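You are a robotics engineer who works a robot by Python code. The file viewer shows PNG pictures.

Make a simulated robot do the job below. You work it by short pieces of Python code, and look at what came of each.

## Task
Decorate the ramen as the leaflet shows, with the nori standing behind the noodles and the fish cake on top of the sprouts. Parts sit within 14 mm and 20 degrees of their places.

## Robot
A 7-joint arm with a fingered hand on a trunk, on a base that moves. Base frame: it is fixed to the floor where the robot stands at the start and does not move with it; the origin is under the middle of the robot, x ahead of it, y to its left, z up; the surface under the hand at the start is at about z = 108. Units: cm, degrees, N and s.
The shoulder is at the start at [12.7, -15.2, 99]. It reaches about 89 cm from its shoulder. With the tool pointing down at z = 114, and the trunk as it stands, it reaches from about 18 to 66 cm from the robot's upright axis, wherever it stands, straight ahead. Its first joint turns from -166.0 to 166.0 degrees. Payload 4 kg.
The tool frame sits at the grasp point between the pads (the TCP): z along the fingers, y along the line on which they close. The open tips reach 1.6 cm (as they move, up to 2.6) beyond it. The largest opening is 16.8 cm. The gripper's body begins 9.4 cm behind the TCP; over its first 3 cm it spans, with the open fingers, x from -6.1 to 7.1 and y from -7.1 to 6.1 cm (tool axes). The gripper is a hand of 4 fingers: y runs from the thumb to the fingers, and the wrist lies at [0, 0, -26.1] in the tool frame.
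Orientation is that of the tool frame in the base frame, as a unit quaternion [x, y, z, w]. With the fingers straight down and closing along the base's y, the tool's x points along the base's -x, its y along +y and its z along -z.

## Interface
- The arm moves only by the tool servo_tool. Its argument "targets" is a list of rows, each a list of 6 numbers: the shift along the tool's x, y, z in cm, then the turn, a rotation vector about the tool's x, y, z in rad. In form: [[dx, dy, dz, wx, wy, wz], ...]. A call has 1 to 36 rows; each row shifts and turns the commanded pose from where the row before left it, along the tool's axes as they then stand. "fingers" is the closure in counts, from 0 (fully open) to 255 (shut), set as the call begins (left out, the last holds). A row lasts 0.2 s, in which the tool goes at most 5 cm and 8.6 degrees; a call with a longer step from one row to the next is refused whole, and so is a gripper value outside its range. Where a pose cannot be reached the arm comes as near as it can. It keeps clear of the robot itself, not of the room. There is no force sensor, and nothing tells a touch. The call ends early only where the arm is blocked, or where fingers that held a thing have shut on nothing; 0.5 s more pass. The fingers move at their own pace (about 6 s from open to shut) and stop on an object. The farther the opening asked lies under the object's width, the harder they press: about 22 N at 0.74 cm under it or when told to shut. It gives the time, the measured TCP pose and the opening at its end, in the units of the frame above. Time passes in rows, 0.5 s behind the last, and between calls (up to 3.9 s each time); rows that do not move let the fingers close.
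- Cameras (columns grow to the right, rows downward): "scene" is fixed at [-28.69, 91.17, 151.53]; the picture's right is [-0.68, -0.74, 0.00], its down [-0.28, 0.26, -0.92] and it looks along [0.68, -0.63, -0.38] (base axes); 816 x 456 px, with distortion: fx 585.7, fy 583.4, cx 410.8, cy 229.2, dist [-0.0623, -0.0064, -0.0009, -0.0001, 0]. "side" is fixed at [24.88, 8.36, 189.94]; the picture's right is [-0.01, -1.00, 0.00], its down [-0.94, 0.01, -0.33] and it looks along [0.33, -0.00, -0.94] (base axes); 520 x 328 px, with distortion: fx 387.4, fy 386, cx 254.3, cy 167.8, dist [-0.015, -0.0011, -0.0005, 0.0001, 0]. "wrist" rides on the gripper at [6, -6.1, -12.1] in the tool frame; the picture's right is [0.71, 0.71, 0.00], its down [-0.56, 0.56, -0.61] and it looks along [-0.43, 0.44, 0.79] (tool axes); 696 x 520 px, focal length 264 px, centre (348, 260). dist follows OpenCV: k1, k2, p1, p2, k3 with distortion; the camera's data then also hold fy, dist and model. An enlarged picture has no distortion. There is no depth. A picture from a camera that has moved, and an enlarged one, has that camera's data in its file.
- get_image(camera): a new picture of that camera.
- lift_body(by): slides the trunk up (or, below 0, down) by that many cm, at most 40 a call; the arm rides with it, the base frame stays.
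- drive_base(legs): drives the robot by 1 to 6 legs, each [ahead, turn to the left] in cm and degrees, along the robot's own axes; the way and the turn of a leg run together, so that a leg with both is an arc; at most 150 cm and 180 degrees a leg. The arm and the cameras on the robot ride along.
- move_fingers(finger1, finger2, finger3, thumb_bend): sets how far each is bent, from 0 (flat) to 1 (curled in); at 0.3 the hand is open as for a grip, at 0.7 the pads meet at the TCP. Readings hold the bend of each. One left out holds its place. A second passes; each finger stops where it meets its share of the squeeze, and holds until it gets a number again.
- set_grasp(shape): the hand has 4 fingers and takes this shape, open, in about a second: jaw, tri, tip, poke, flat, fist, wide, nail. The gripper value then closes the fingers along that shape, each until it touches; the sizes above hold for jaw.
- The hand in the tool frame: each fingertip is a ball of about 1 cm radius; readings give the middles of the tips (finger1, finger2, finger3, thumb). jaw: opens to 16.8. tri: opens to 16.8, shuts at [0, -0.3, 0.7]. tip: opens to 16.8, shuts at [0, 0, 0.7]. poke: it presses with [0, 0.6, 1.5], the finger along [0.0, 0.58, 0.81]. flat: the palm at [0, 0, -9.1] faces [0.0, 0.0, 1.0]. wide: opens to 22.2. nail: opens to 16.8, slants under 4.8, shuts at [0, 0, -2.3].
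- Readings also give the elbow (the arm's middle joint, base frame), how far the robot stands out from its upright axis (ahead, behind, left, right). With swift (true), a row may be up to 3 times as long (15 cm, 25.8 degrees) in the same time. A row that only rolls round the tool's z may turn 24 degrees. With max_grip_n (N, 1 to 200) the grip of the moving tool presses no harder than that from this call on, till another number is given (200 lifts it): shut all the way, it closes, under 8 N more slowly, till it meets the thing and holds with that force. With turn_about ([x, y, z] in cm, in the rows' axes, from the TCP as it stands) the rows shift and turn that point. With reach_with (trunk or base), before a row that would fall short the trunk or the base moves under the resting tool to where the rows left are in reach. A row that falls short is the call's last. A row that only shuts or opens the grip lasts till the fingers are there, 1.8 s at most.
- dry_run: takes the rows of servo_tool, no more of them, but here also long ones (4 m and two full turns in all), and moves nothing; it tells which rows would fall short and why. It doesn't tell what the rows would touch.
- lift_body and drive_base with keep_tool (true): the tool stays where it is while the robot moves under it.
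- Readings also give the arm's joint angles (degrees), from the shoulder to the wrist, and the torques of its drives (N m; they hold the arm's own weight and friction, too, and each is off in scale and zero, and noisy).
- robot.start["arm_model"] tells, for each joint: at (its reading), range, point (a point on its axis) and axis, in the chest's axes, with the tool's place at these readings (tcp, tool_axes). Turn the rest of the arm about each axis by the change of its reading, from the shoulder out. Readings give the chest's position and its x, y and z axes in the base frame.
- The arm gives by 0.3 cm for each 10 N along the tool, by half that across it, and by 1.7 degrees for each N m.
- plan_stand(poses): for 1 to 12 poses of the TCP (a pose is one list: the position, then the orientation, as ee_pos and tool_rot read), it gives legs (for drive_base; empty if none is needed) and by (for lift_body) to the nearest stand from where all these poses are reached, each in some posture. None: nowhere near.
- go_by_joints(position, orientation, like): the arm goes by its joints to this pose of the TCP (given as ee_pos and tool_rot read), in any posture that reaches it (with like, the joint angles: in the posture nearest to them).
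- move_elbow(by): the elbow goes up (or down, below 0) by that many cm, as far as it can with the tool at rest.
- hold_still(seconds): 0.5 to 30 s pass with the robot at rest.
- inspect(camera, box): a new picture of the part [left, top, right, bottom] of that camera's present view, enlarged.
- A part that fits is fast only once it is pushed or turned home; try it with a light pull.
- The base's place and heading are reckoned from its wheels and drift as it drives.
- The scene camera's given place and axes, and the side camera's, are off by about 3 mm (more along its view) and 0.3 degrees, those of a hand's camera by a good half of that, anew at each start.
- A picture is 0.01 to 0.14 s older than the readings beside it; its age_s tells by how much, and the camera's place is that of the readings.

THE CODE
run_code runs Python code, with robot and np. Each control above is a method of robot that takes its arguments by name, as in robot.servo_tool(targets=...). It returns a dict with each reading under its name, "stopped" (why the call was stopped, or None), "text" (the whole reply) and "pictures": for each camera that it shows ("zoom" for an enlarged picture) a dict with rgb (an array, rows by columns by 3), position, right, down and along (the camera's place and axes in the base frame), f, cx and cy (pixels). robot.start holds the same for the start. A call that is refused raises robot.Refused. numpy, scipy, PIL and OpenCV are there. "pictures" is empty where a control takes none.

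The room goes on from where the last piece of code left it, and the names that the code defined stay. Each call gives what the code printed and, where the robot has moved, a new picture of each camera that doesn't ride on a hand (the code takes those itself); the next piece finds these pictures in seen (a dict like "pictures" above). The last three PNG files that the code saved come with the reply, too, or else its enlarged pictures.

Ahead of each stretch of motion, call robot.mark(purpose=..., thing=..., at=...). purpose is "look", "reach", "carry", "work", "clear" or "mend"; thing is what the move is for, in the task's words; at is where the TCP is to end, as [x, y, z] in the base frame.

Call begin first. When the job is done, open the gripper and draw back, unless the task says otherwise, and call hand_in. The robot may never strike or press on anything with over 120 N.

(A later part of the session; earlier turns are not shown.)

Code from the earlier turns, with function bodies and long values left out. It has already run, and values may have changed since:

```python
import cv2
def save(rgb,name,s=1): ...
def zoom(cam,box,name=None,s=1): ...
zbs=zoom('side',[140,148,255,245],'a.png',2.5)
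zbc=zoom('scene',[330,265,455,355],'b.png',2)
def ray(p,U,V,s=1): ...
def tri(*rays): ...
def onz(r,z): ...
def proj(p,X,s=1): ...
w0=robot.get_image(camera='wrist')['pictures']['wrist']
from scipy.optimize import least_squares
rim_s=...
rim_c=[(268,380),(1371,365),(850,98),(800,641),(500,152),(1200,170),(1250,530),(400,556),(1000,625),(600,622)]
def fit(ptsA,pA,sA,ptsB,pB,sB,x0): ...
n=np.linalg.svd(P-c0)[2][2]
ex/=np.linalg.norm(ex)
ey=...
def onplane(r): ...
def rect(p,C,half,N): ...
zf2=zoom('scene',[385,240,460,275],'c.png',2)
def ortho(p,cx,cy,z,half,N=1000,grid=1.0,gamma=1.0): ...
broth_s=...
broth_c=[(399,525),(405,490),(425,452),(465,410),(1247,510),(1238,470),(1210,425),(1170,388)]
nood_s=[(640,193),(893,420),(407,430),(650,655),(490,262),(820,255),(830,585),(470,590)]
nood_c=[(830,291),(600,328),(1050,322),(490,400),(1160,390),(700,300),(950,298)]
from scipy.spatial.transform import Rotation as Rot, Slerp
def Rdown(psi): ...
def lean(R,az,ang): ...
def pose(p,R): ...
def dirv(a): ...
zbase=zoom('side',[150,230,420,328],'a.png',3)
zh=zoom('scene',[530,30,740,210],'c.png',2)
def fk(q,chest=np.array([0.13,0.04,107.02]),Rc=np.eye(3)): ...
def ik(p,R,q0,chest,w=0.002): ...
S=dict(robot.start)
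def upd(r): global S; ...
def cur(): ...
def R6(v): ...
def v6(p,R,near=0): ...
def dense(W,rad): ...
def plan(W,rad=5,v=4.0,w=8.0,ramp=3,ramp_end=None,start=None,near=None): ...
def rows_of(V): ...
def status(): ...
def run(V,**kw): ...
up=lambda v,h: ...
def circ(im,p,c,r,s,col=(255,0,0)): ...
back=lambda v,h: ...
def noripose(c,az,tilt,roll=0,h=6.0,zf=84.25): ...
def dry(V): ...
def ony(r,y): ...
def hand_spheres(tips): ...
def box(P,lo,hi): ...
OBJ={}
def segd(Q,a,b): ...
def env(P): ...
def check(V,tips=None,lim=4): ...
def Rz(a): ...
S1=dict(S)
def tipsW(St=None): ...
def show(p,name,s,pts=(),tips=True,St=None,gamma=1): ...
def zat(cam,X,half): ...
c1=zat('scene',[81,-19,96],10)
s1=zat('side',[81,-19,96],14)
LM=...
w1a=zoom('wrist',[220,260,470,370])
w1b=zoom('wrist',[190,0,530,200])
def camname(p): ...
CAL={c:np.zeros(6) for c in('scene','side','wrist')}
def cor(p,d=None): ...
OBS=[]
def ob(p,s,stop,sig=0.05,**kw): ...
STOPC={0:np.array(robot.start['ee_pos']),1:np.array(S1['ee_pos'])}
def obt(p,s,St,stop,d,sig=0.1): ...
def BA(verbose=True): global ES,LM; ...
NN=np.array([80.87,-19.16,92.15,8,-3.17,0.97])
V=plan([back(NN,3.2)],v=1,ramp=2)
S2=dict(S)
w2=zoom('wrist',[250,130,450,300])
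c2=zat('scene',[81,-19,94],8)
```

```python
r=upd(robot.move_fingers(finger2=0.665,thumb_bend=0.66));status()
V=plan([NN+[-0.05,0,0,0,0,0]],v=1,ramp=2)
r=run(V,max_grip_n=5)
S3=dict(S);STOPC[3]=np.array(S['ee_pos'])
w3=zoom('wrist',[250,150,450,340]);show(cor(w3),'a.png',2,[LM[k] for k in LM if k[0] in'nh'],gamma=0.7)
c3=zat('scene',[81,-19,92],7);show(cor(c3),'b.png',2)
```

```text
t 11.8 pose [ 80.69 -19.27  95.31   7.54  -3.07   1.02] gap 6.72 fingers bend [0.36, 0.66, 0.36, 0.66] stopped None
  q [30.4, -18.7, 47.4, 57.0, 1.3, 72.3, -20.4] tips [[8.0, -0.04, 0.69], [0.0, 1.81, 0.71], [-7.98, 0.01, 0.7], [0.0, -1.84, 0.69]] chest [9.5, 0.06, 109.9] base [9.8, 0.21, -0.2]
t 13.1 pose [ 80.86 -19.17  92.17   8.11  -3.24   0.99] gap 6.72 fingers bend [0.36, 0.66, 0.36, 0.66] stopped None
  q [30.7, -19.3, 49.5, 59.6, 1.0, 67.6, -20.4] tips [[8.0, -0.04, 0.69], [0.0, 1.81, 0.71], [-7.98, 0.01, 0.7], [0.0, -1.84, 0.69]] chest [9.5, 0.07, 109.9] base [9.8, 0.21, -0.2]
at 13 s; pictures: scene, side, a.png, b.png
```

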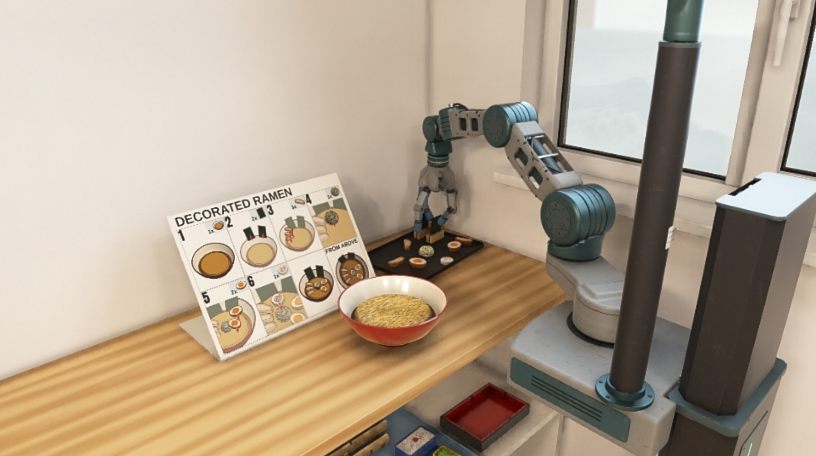

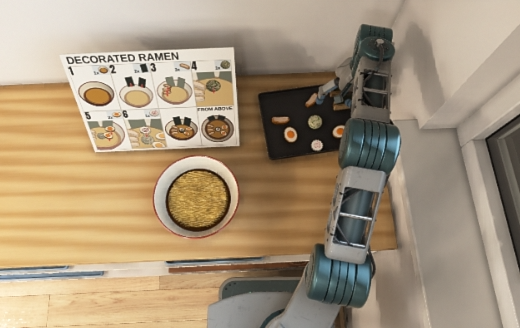

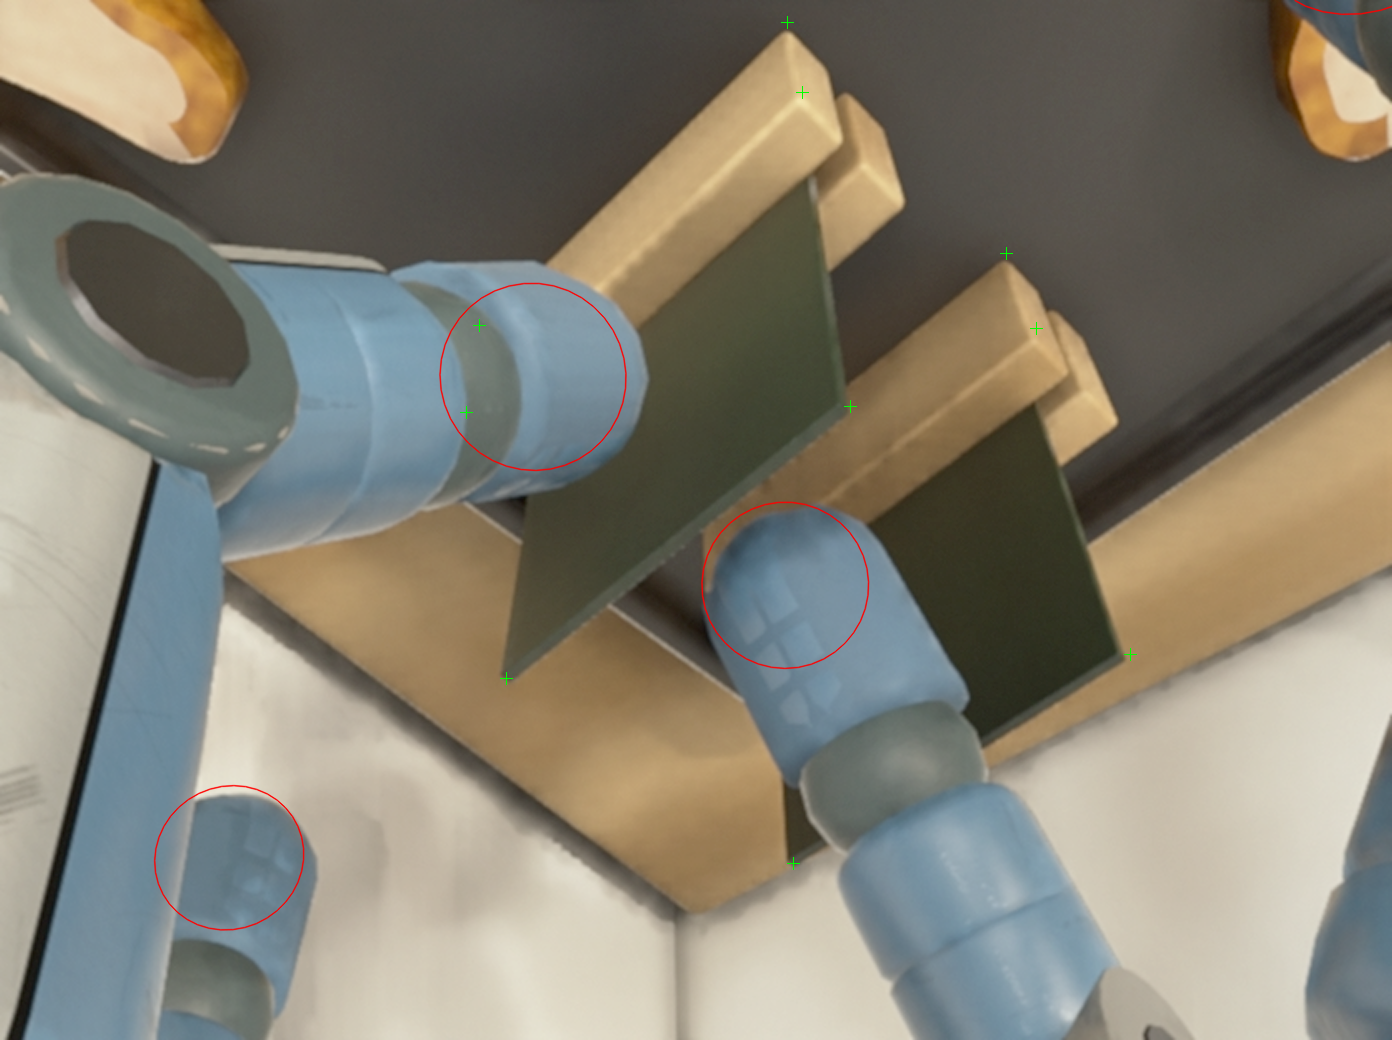

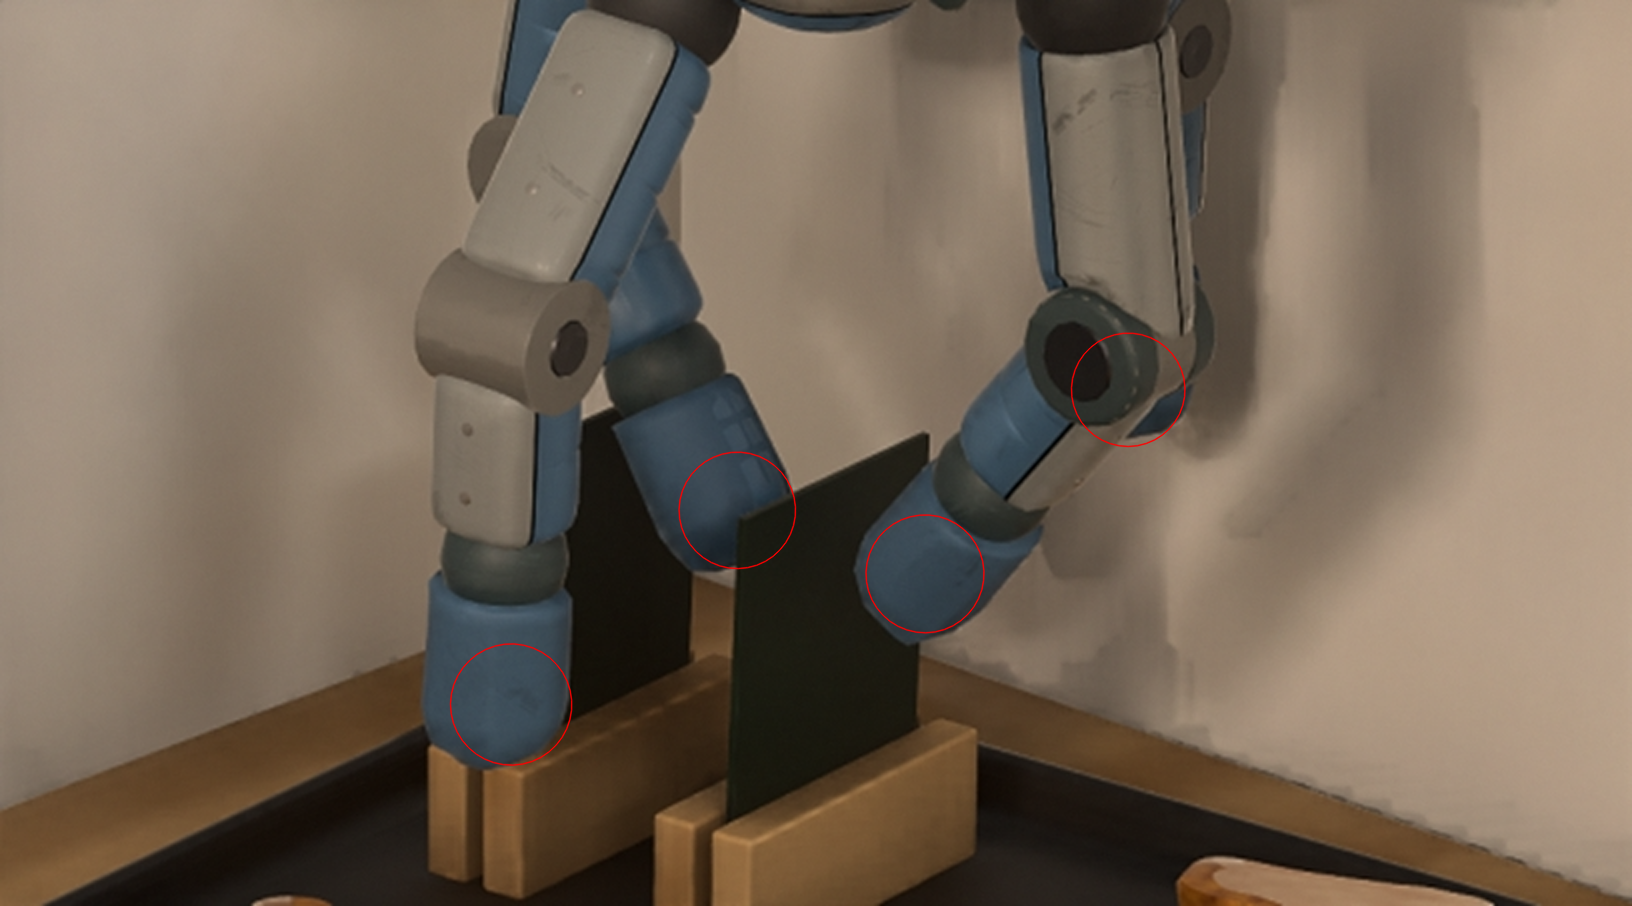

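```python
ob(w2,2,2,nFL=(1115,666),nNL=(841,406),nNR=(517,692),hNTL=(799,136),hNBL=(788,73),hFTL=(1030,371),hFBL=(1007,307),pC1=(182,170))
ob(w3,2,3,nFL=(1124,657),nNL=(844,406),nNR=(506,678),hNTL=(801,99),hNBL=(787,30),hFTL=(1030,332),hFBL=(1006,260),pC1=(171,124),pB2=(1383,112))
obt(c2,2,S2,2,{0:(538,614),3:(945,517)});obt(c3,2,S3,3,{0:(493,710),3:(922,582),1:(722,515)})
obt(w3,2,S3,3,{3:(555,376),1:(798,587),2:(238,866)});obt(w2,2,S2,2,{3:(490,500)})
BA()
print(fit(rim_s,cor(zbs),2.5,rim_c,cor(zbc),2,[52,22,93,10]))
print(fit(broth_s,cor(zbs),2.5,broth_c,cor(zbc),2,[52,22,88,9]))
print(fit(nood_s,cor(zbs),2.5,nood_c,cor(zbc),2,[52,22,90,7]))
r=upd(robot.move_fingers(finger2=0.72,thumb_bend=0.70));status()
w4=zoom('wrist',[250,150,450,340]);show(cor(w4),'a.png',2,[LM[k] for k in LM if k[0] in'nh'],gamma=0.7)
```

```text
{'scene': array([-0.08, -0.17,  0.22,  0.3 ,  0.05,  0.26]), 'side': array([ 0.18,  0.09, -0.01,  0.06, -0.  , -0.24]), 'wrist': array([ 0.08, -0.1 ,  0.11,  0.04,  0.1 , -0.09])} tipoff [ 0.1  -0.07]
{0: array([ 0.03,  0.05,  0.07, -0.08, -0.02,  0.01]), 1: array([-0.06, -0.01, -0.04, -0.05, -0.02,  0.04]), 2: array([ 0.08, -0.02, -0.13, -0.04, -0.02, -0.02]), 3: array([-0.04,  0.07,  0.05, -0.01,  0.09, -0.04])}
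{'L1': array([74.68, 23.  , 97.46]), 'L2': array([74.29, 33.19, 97.58]), 'L3': array([73.89, 43.28, 97.6 ]), 'L4': array([67.77, 32.84, 86.27]), 'LBL': array([66.62, 53.83, 85.59]), 'LTL': array([ 81.56,  54.43, 111.52]), 'LTR': array([ 83.17,  12.59, 111.54]), 'eL': array([71.  , -2.86, 87.31]), 'eR': array([ 71.84, -17.39,  87.32]), 'fish': array([ 67.99, -10.48,  86.3 ]), 'hFBL': array([ 84.06, -15.75,  85.57]), 'hFTL': array([ 83.92, -15.73,  87.76]), 'hNBL': array([ 79.63, -16.39,  85.57]), 'hNBR': array([ 80.47, -22.27,  85.56]), 'hNTL': array([ 79.66, -16.4 ,  87.73]), 'hNTR': array([ 80.53, -22.3 ,  87.67]), 'nFL': array([ 84.83, -16.22,  92.7 ]), 'nFR': array([ 85.49, -20.92,  92.72]), 'nNL': array([ 80.4 , -16.87,  92.7 ]), 'nNR': array([ 81.06, -21.57,  92.71]), 'pA1': array([76.43,  1.95, 86.69]), 'pA2': array([76.45, -2.17, 86.6 ]), 'pB1': array([81.49, -8.45, 86.55]), 'pB2': array([ 84.56, -10.99,  86.66]), 'pC1': array([ 75.7 , -22.86,  86.58]), 'pC2': array([ 72.03, -24.46,  86.64]), 'tab': array([ 38.18, -30.32,  85.02])}
rms 0.6129887206062266 [('side', 'hFTL', array([-0.26,  2.01])), ('wrist', 'hFTL', array([1.08, 2.  ])), ('scene', 'pA1', array([-2.59, -0.6 ])), ('wrist', array([ 48.83, -26.01, 110.39]), array([2.43, 0.16])), ('wrist', array([ 78.34, -19.6 ,  94.47]), array([-2.05,  0.37]))]
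(array([51.11, 22.79, 93.67, 11.18]), array([-0.09, -0.07, -0.  , -0.01, -0.11,  0.  ,  0.08,  0.02, -0.05, -0.04, -0.29, -0.03, -0.01, -0.02, -0.  , -0.01,  0.07, -0.03,  0.15,  0.05,
        0.22, -0.06, -0.05,  0.13,  0.1 ,  0.05]))
(array([51.1 , 22.82, 90.  ,  8.69]), array([-0.01,  0.04, -0.05, -0.01,  0.03, -0.18,  0.13, -0.1 ,  0.03, -0.1 , -0.06,  0.1 ,  0.06,  0.06,  0.05,  0.03,  0.01, -0.02, -0.02,  0.01]))
(array([51.14, 22.79, 90.92,  7.59]), array([ 0.02, -0.01,  0.08, -0.18, -0.05, -0.09,  0.19, -0.01, -0.13,  0.08,  0.05,  0.02,  0.03,  0.05, -0.03]))
t 14.4 pose [ 80.86 -19.17  92.19   8.11  -3.16   1.08] gap 6.63 fingers bend [0.36, 0.69, 0.36, 0.69] stopped None
  q [30.7, -19.3, 49.5, 59.6, 1.0, 67.6, -20.4] tips [[8.0, -0.04, 0.69], [0.01, 1.32, 0.64], [-7.98, 0.01, 0.7], [0.03, -1.27, 0.69]] chest [9.5, 0.06, 109.9] base [9.8, 0.21, -0.2]
at 14 s; pictures: scene, side, a.png
```

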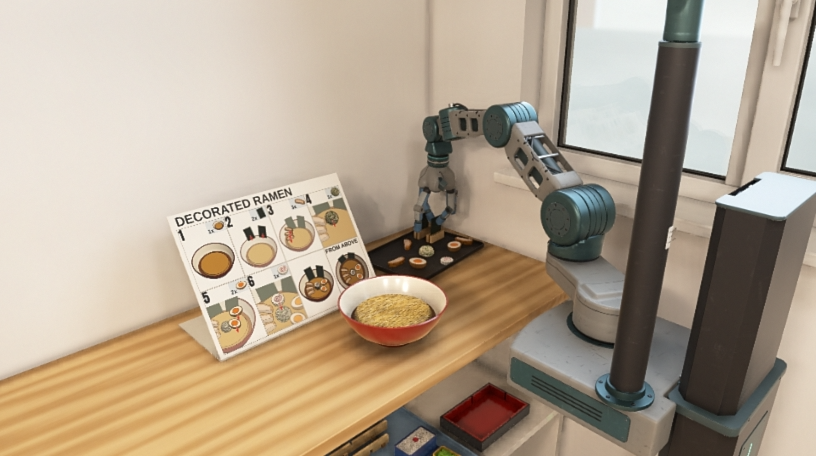

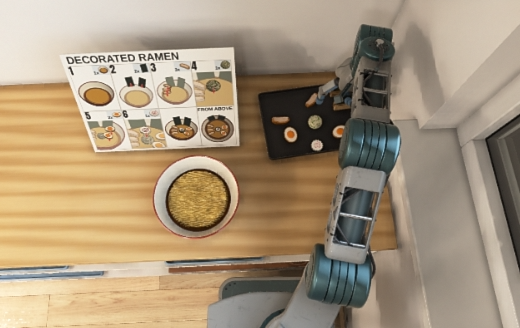

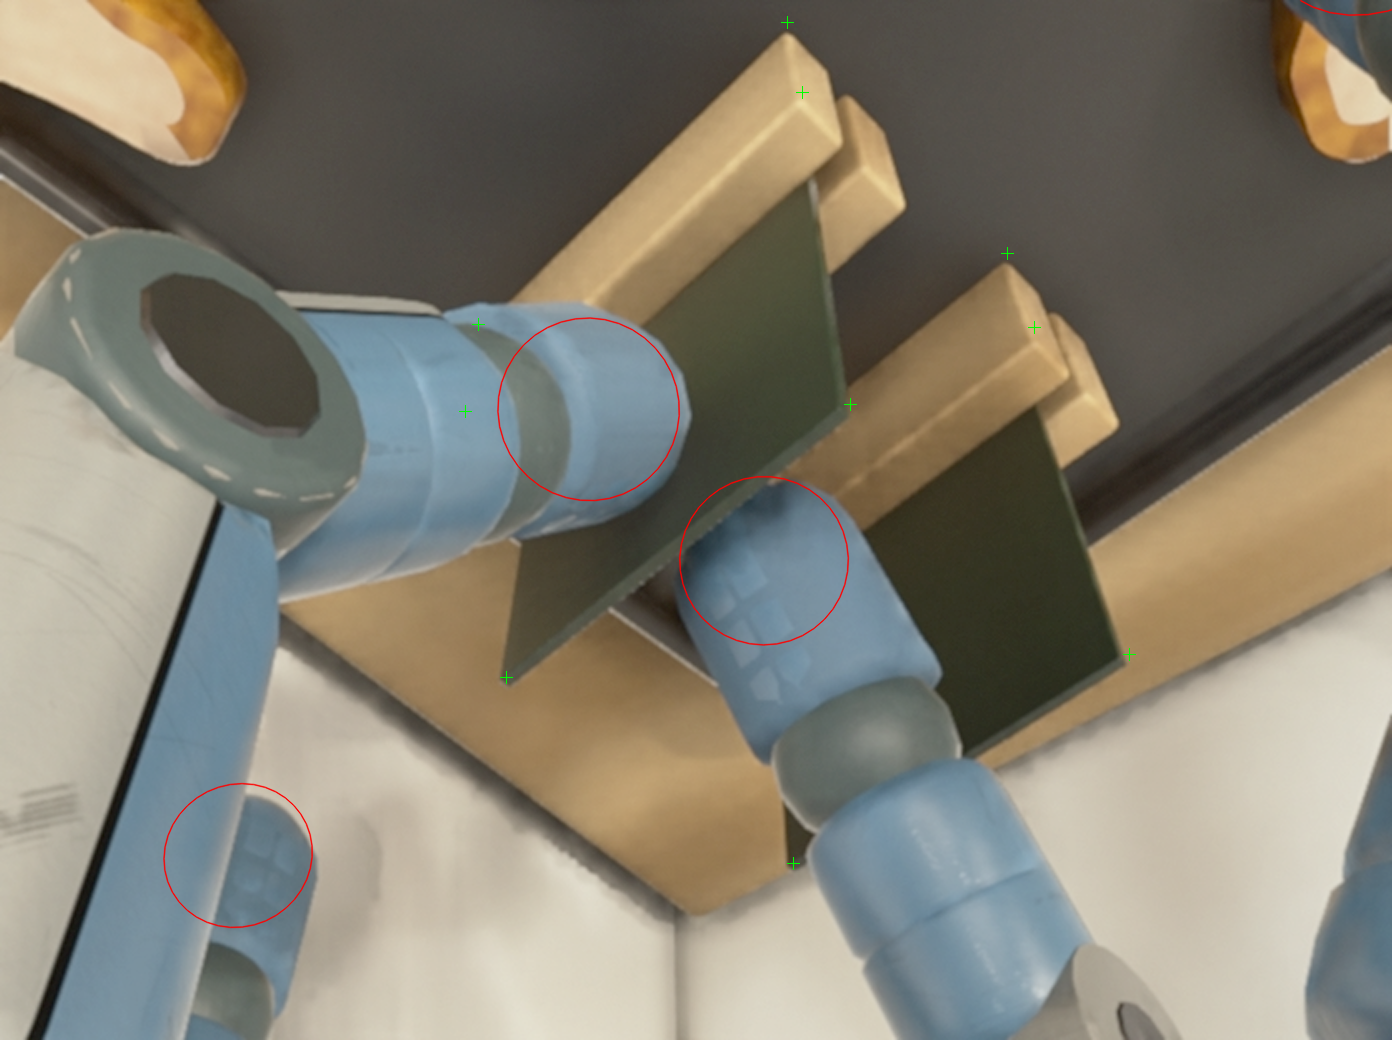

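```python
r=upd(robot.hold_still(seconds=1.2));status()
w4=zoom('wrist',[250,150,450,340]);show(cor(w4),'a.png',2,[LM[k] for k in LM if k[0] in'nh'],gamma=0.7)
```

```text
t 15.6 pose [ 80.85 -19.17  92.19   8.11  -3.16   1.08] gap 6.59 fingers bend [0.36, 0.71, 0.36, 0.7] stopped None
  q [30.7, -19.3, 49.5, 59.6, 1.0, 67.6, -20.4] tips [[8.0, -0.04, 0.69], [0.04, 0.83, 0.54], [-7.98, 0.01, 0.7], [0.0, -1.02, 0.8]] chest [9.5, 0.06, 109.9] base [9.8, 0.21, -0.2]
at 16 s; pictures: scene, side, a.png
```

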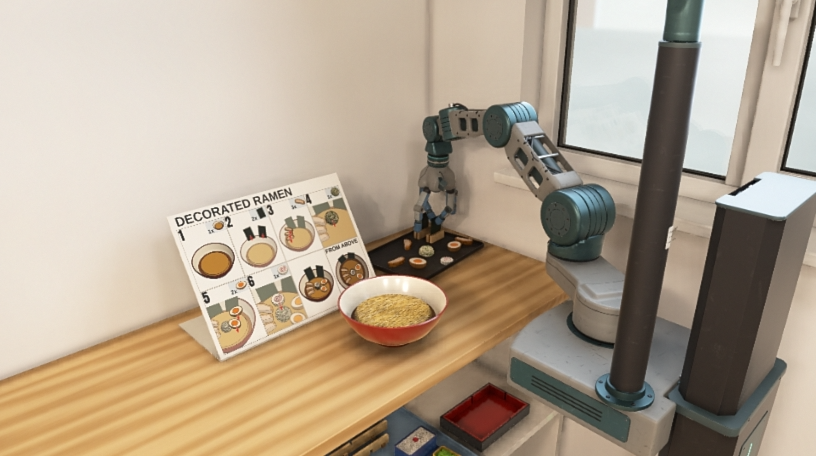

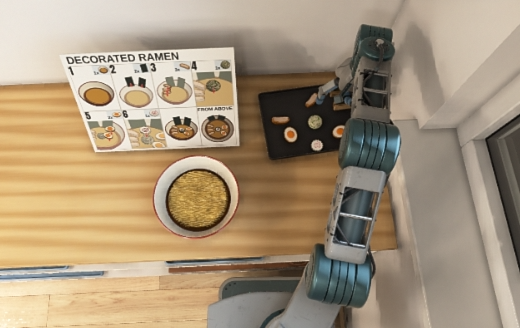

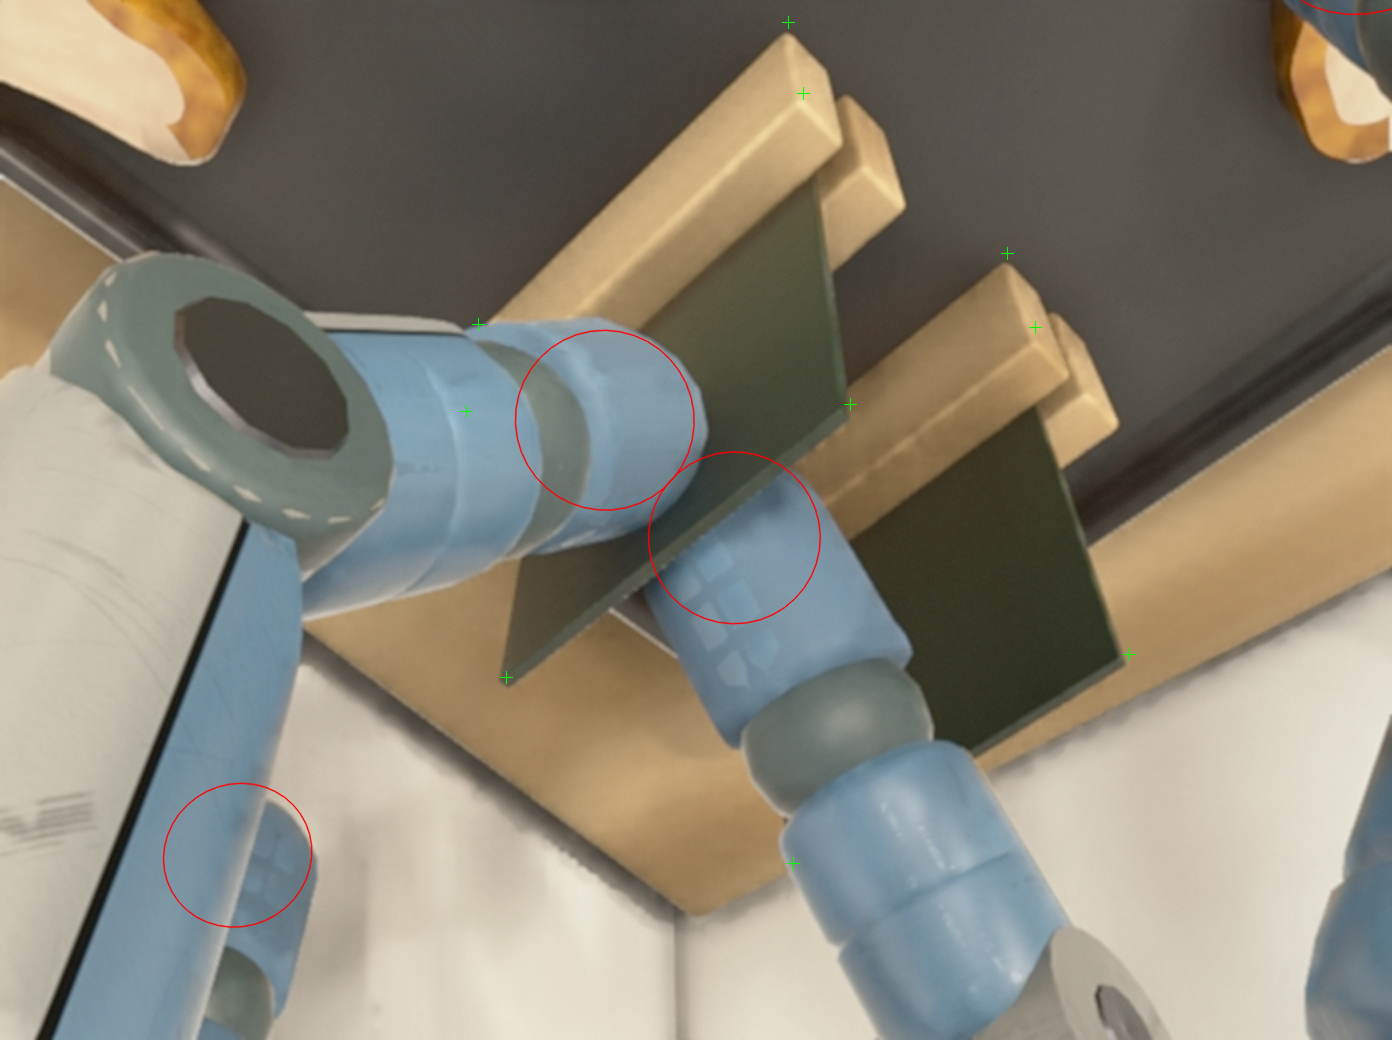

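```python
BC=np.array([51.11,22.8,0]);ZB=90.0;ZN=90.95;ZT=85.55
LTL=LM['LTL']
def env(P):
    Q=P.copy();Q[:,1]-=(P[:,0]-65)*0.0314;Q[:,0]+=(P[:,1]+28)*0.0314
    o={'wall':np.minimum(box(Q,[62.8,-99,0],[199,-30.6,299]),box(Q,[-99,-99,0],[199,-30.6,108.3])),'sill':box(Q,[-99,-99,104.3],[65.5,-25.25,108.3]),'window':Q[:,1]+39,'back':94.0-Q[:,0],'table':P[:,2]-ZT}
    L=np.stack([(P-LTL)@ex,(P-LTL)@ey,(P-LTL)@n],1);o['leaflet']=box(L,[0,0,-.2],[42.3,30.3,.2])
    rz=np.stack([np.hypot(P[:,0]-BC[0],P[:,1]-BC[1]),P[:,2]],1)
    o['bowl']=np.minimum(segd(rz,[10.95,93.5],[9.65,91.0]),segd(rz,[9.65,91.0],[7.5,87.9]))-0.25
    o['noodles']=box(rz,[-9,80],[7.5,ZN])
    for k,(c,R,h) in OBJ.items(): o[k]=box((P-c)@R,-np.array(h),h)
    return o
for k,(c,R,h) in list(OBJ.items()): OBJ[k]=(c+[-0.08,-0.06,0.12],R,h)
OBJ.pop('noriN')
robot.mark(purpose='carry',thing='nori',at=[60.5,26.6,96.4])
c=v6(*cur(),near=8)
V=plan([c+[-0.15,-0.02,3.2,0,0,0]],v=1,ramp=2)
r=run(V)
w5=zoom('wrist',[250,150,450,340]);show(cor(w5),'a.png',2,gamma=0.7)
c5=zat('scene',[81,-19,92],7);show(cor(c5),'b.png',2,gamma=0.7)
```

```text
t 17.2 pose [ 80.67 -19.01  95.5    8.11  -3.16   1.08] gap 6.59 fingers bend [0.36, 0.71, 0.36, 0.7] stopped None
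  q [30.1, -18.4, 46.8, 57.8, 1.2, 72.0, -20.8] tips [[8.0, -0.04, 0.69], [0.04, 0.83, 0.54], [-7.98, 0.01, 0.7], [-0.09, -0.89, 0.79]] chest [9.5, 0.07, 109.9] base [9.8, 0.21, -0.2]
at 17 s; pictures: scene, side, a.png, b.png
```

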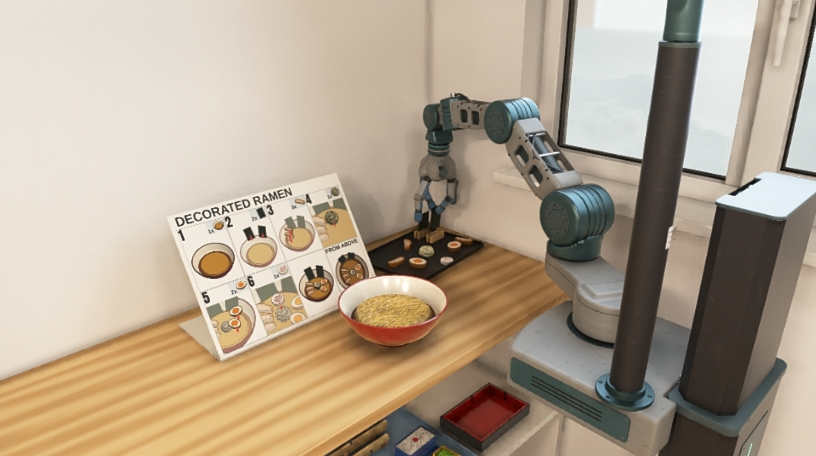

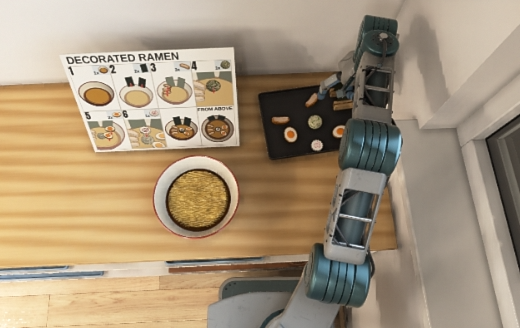

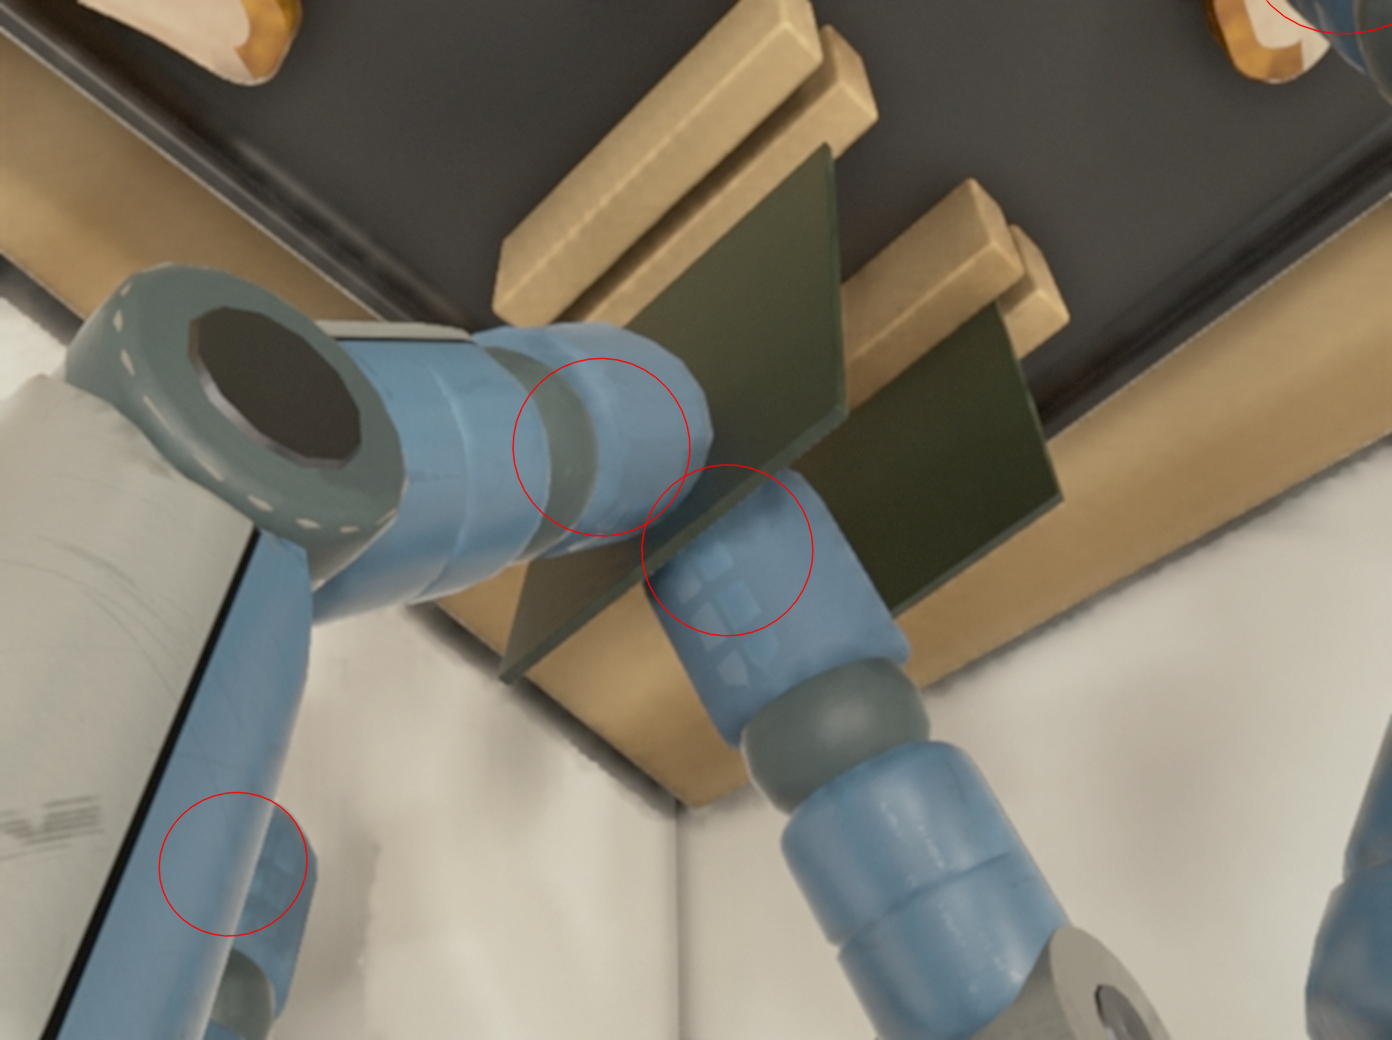

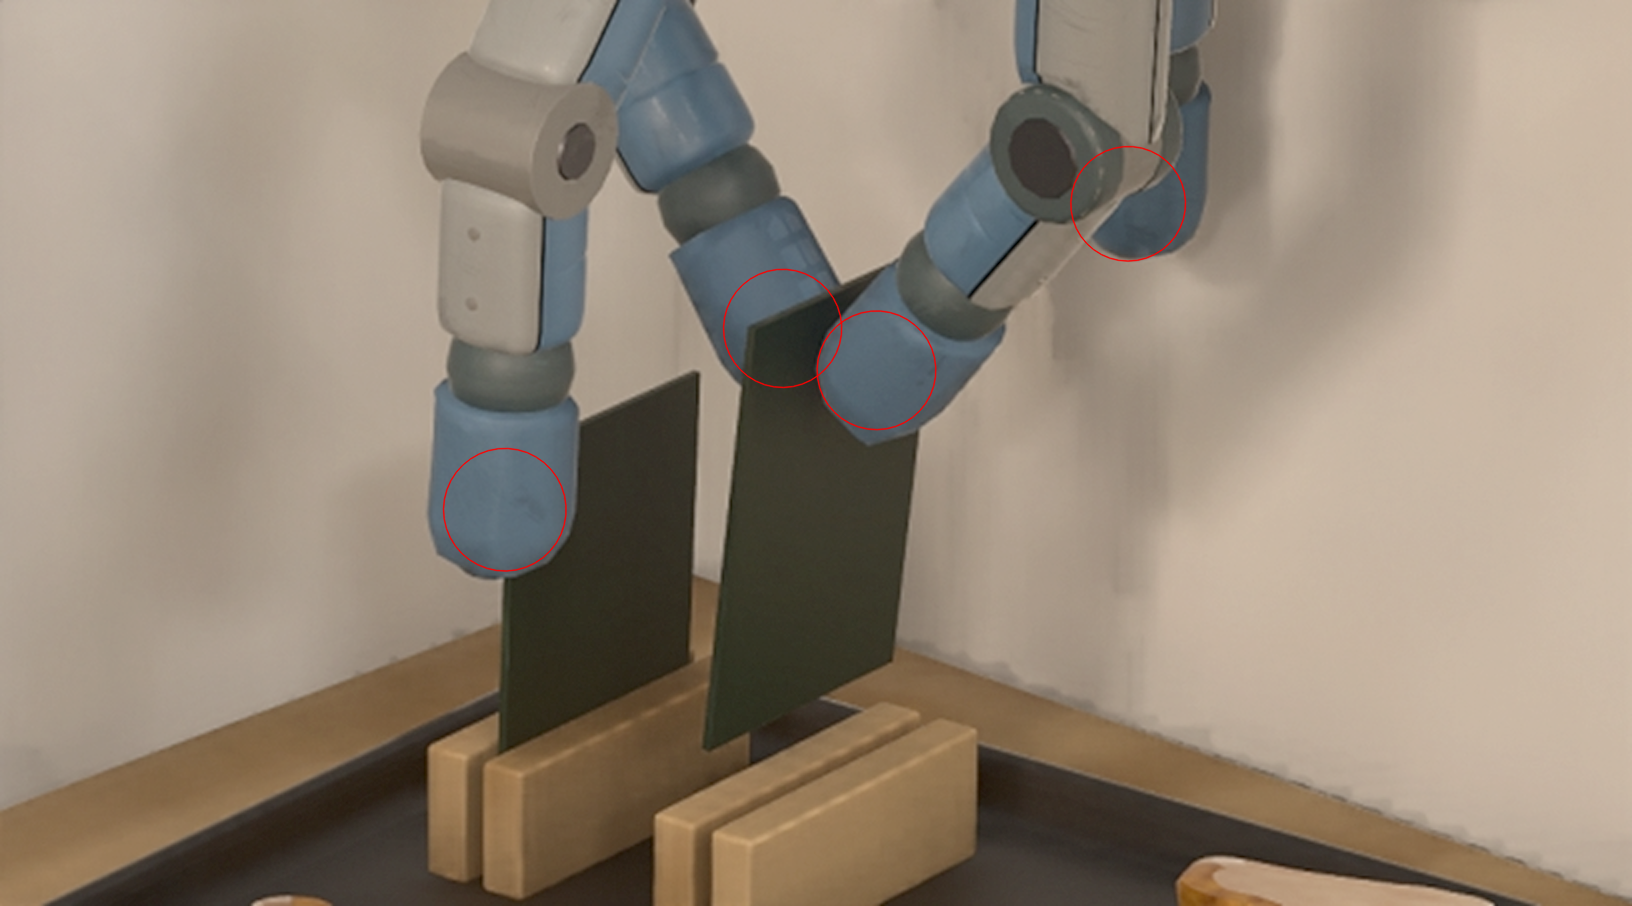

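```python
SH={'TL':[0,2.38,7.15],'TR':[0,-2.38,7.15],'BL':[0,2.38,0],'BR':[0,-2.38,0]}
def fitsheet(obs,p0,R0):
    def res(x):
        R=Rot.from_rotvec(x[3:]).as_matrix()@R0;o=[]
        for p,s,k,uv in obs:
            oo,d=ray(cor(p),*uv,s);o.append(np.cross(x[:3]+R@SH[k]-oo,d))
        return np.concatenate(o)
    r=least_squares(res,np.r_[p0,0,0,0]);R=Rot.from_rotvec(r.x[3:]).as_matrix()@R0
    print('sheet foot',r.x[:3],'yaw,lean,roll',Rot.from_matrix(R).as_euler('ZYX',degrees=True),'res',abs(r.fun).max())
    return r.x[:3],R
ps,Rs=fitsheet([(w5,2,'TL',(842,410)),(w5,2,'BL',(826,145)),(w5,2,'TR',(504,680)),(c5,2,'TL',(749,326)),(c5,2,'BL',(706,749)),(c5,2,'BR',(892,659))],[81,-19,89],Rz(8))
pt,Rt=cur();pin,Rin=Rt.T@(ps-pt),Rt.T@Rs;print(pin,Rin)
def toolfor(foot,az,tilt,roll=0):
    Rs=Rot.from_euler('ZYX',[az,tilt,roll],degrees=True).as_matrix();Rt=Rs@Rin.T
    return v6(np.array(foot)-Rt@pin,Rt,near=az)
AZ0=2.0
aL=AZ0+20
nL=toolfor(BC+8.05*dirv(aL)+[0,0,ZB+0.1],aL,15);nLh=toolfor(BC+8.3*dirv(aL)+[0,0,ZB+2.2],aL,15);print(nL,nLh)
c=v6(*cur(),near=8)
V=plan([[78.5,-17,100,8,-2,0.5],[63,0,103,12,6,0],[60.5,19,103.0,20,15,6],nLh+[0,-0.5,3.5,0,0,0],nLh],rad=[4,10,6,2.5])
check(V);print(dry(V))
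def checkheld(V,pts,r=0.1):
    best={}
    for i,v in enumerate(V):
        P=np.array(pts)@R6(v).T+v[:3]
        for k,d in env(P).items():
            if k not in best or d.min()-r<best[k][0]: best[k]=(round(float(d.min()-r),2),i)
    print('held clear',{k:v for k,v in best.items() if v[0]<3})
spts=lambda: [pin+Rin@[0,y,z] for y in(-2.4,0,2.4) for z in (0,1,2,3,4,7)]
checkheld(V,spts())
def iktrack(V):
    q=np.array(S['joint angles'],float);ch=np.array(S['chest position'])
    for v in V[1::3].tolist()+[V[-1]]:
        q,e=ik(np.array(v[:3]),R6(v),q,ch);print(q.round(0),round(e,2))
iktrack(V)
```

```text
sheet foot [ 81.23 -18.98  88.83] yaw,lean,roll [ 7.8  -5.9  -0.29] res 0.08036978170552178
[0.12 0.21 6.69] [[-0.01  1.   -0.02]
 [ 1.    0.01 -0.05]
 [-0.05 -0.02 -1.  ]]
[60.29 26.53 96.53 22.56 16.15  7.84] [60.52 26.62 98.63 22.56 16.15  7.84]
clear: {'wall': (1.75, 0, 27), 'bowl': (3.15, 17, 11), 'noriF': (3.36, 0, 12)} rows 17
every row is in reach
held clear {'bowl': (1.1, 17), 'noodles': (1.38, 17), 'holdN': (0.99, 0)}
[ 30. -18.  46.  57.   1.  73. -21.] 0.0
[ 31. -26.  31.  74.   1.  75. -15.] 0.0
[ 29. -35.  16.  93.  -1.  75.  -4.] 0.0
[ 18. -37.  13.  97.  -6.  80.  10.] 0.0
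[ -8. -17.  20.  89. -19.  87.  24.] 0.0
[-20. -10.  30.  81. -22.  87.  29.] 0.0
[-19. -12.  31.  81. -20.  86.  28.] 0.0
at 17 s; pictures: scene, side
```

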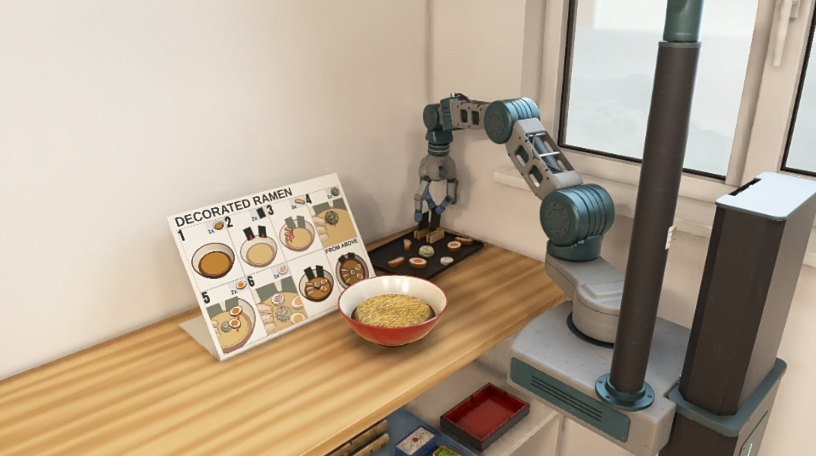

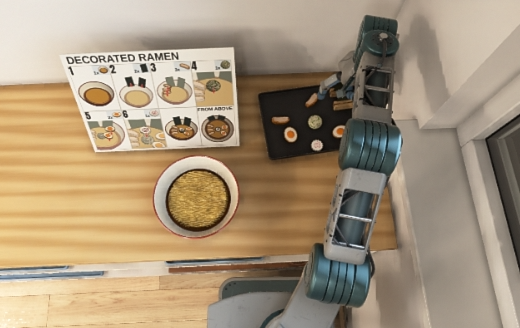

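```python
zn=zoom('side',[162,163,234,235])
o=ortho(cor(zn),BC[0],BC[1],ZN,8.5,850,grid=0);save(o,'a.png')
g=cv2.cvtColor(o,cv2.COLOR_RGB2GRAY).astype(float)
yy,xx=np.mgrid[:850,:850];m=np.hypot(yy-425,xx-425)<340
gx=cv2.Scharr(cv2.GaussianBlur(g,(0,0),1.2),cv2.CV_64F,1,0);gy=cv2.Scharr(cv2.GaussianBlur(g,(0,0),1.2),cv2.CV_64F,0,1)
print('mean dir',np.degrees(0.5*np.arctan2(2*(gx*gy)[m].sum(),(gy*gy-gx*gx)[m].sum())))
```

```text
mean dir 1.7084814108367439
at 17 s; pictures: a.png
```

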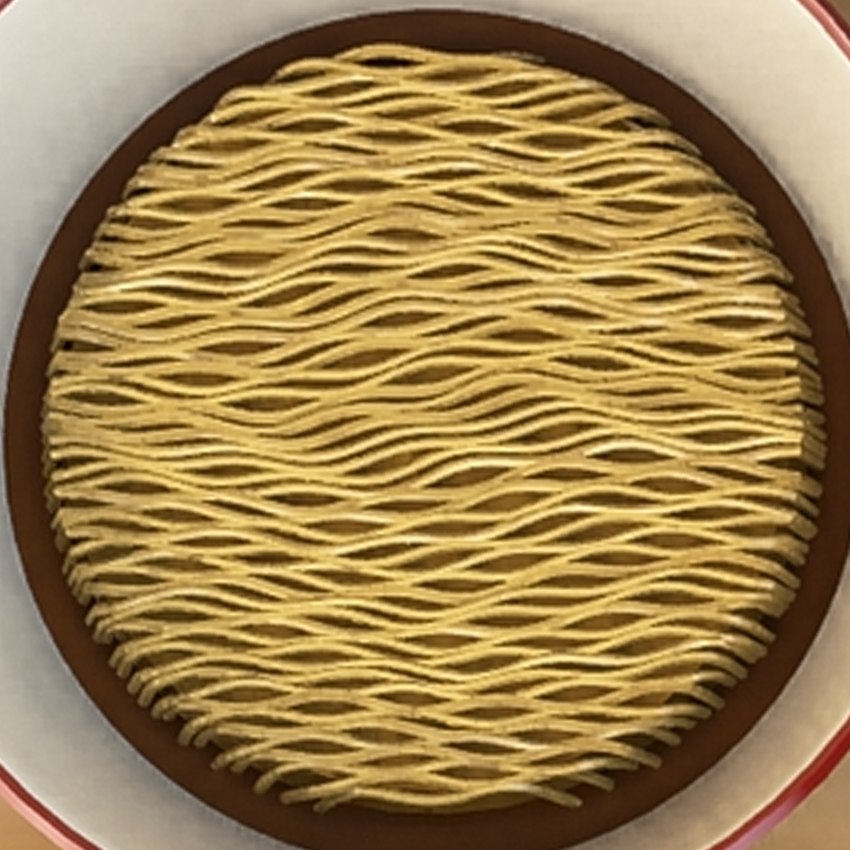

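```python
AZ0=1.8
r=run(V)
S6=dict(S);STOPC[6]=np.array(S['ee_pos'])
def ring(r,z,a0=0,a1=360,st=15): return [BC+r*dirv(a)+[0,0,z] for a in np.arange(a0,a1,st)]
def sheetW():
    pt,Rt=cur();return [pt+Rt@(pin+Rin@v) for v in SH.values()]
w6=robot.get_image(camera='wrist')['pictures']['wrist'];show(cor(w6),'a.png',2,ring(8.69,ZB)+ring(11.18,93.67)+sheetW())
c6=zat('scene',[57,25,95],8);show(cor(c6),'b.png',2,sheetW())
s6=zat('side',[57,25,95],13);show(cor(s6),'c.png',3,sheetW())
```

```text
t 21.1 pose [60.41 26.44 98.63 22.62 16.27  7.82] gap 6.59 fingers bend [0.36, 0.71, 0.36, 0.7] stopped None
  q [-15.7, -15.3, 31.4, 80.4, -24.9, 85.8, 33.0] tips [[8.0, -0.04, 0.69], [0.04, 0.83, 0.54], [-7.98, 0.01, 0.7], [-0.09, -0.89, 0.79]] chest [9.49, 0.04, 109.89] base [9.8, 0.2, -0.2]
at 21 s; pictures: scene, side, a.png, b.png, c.png
```

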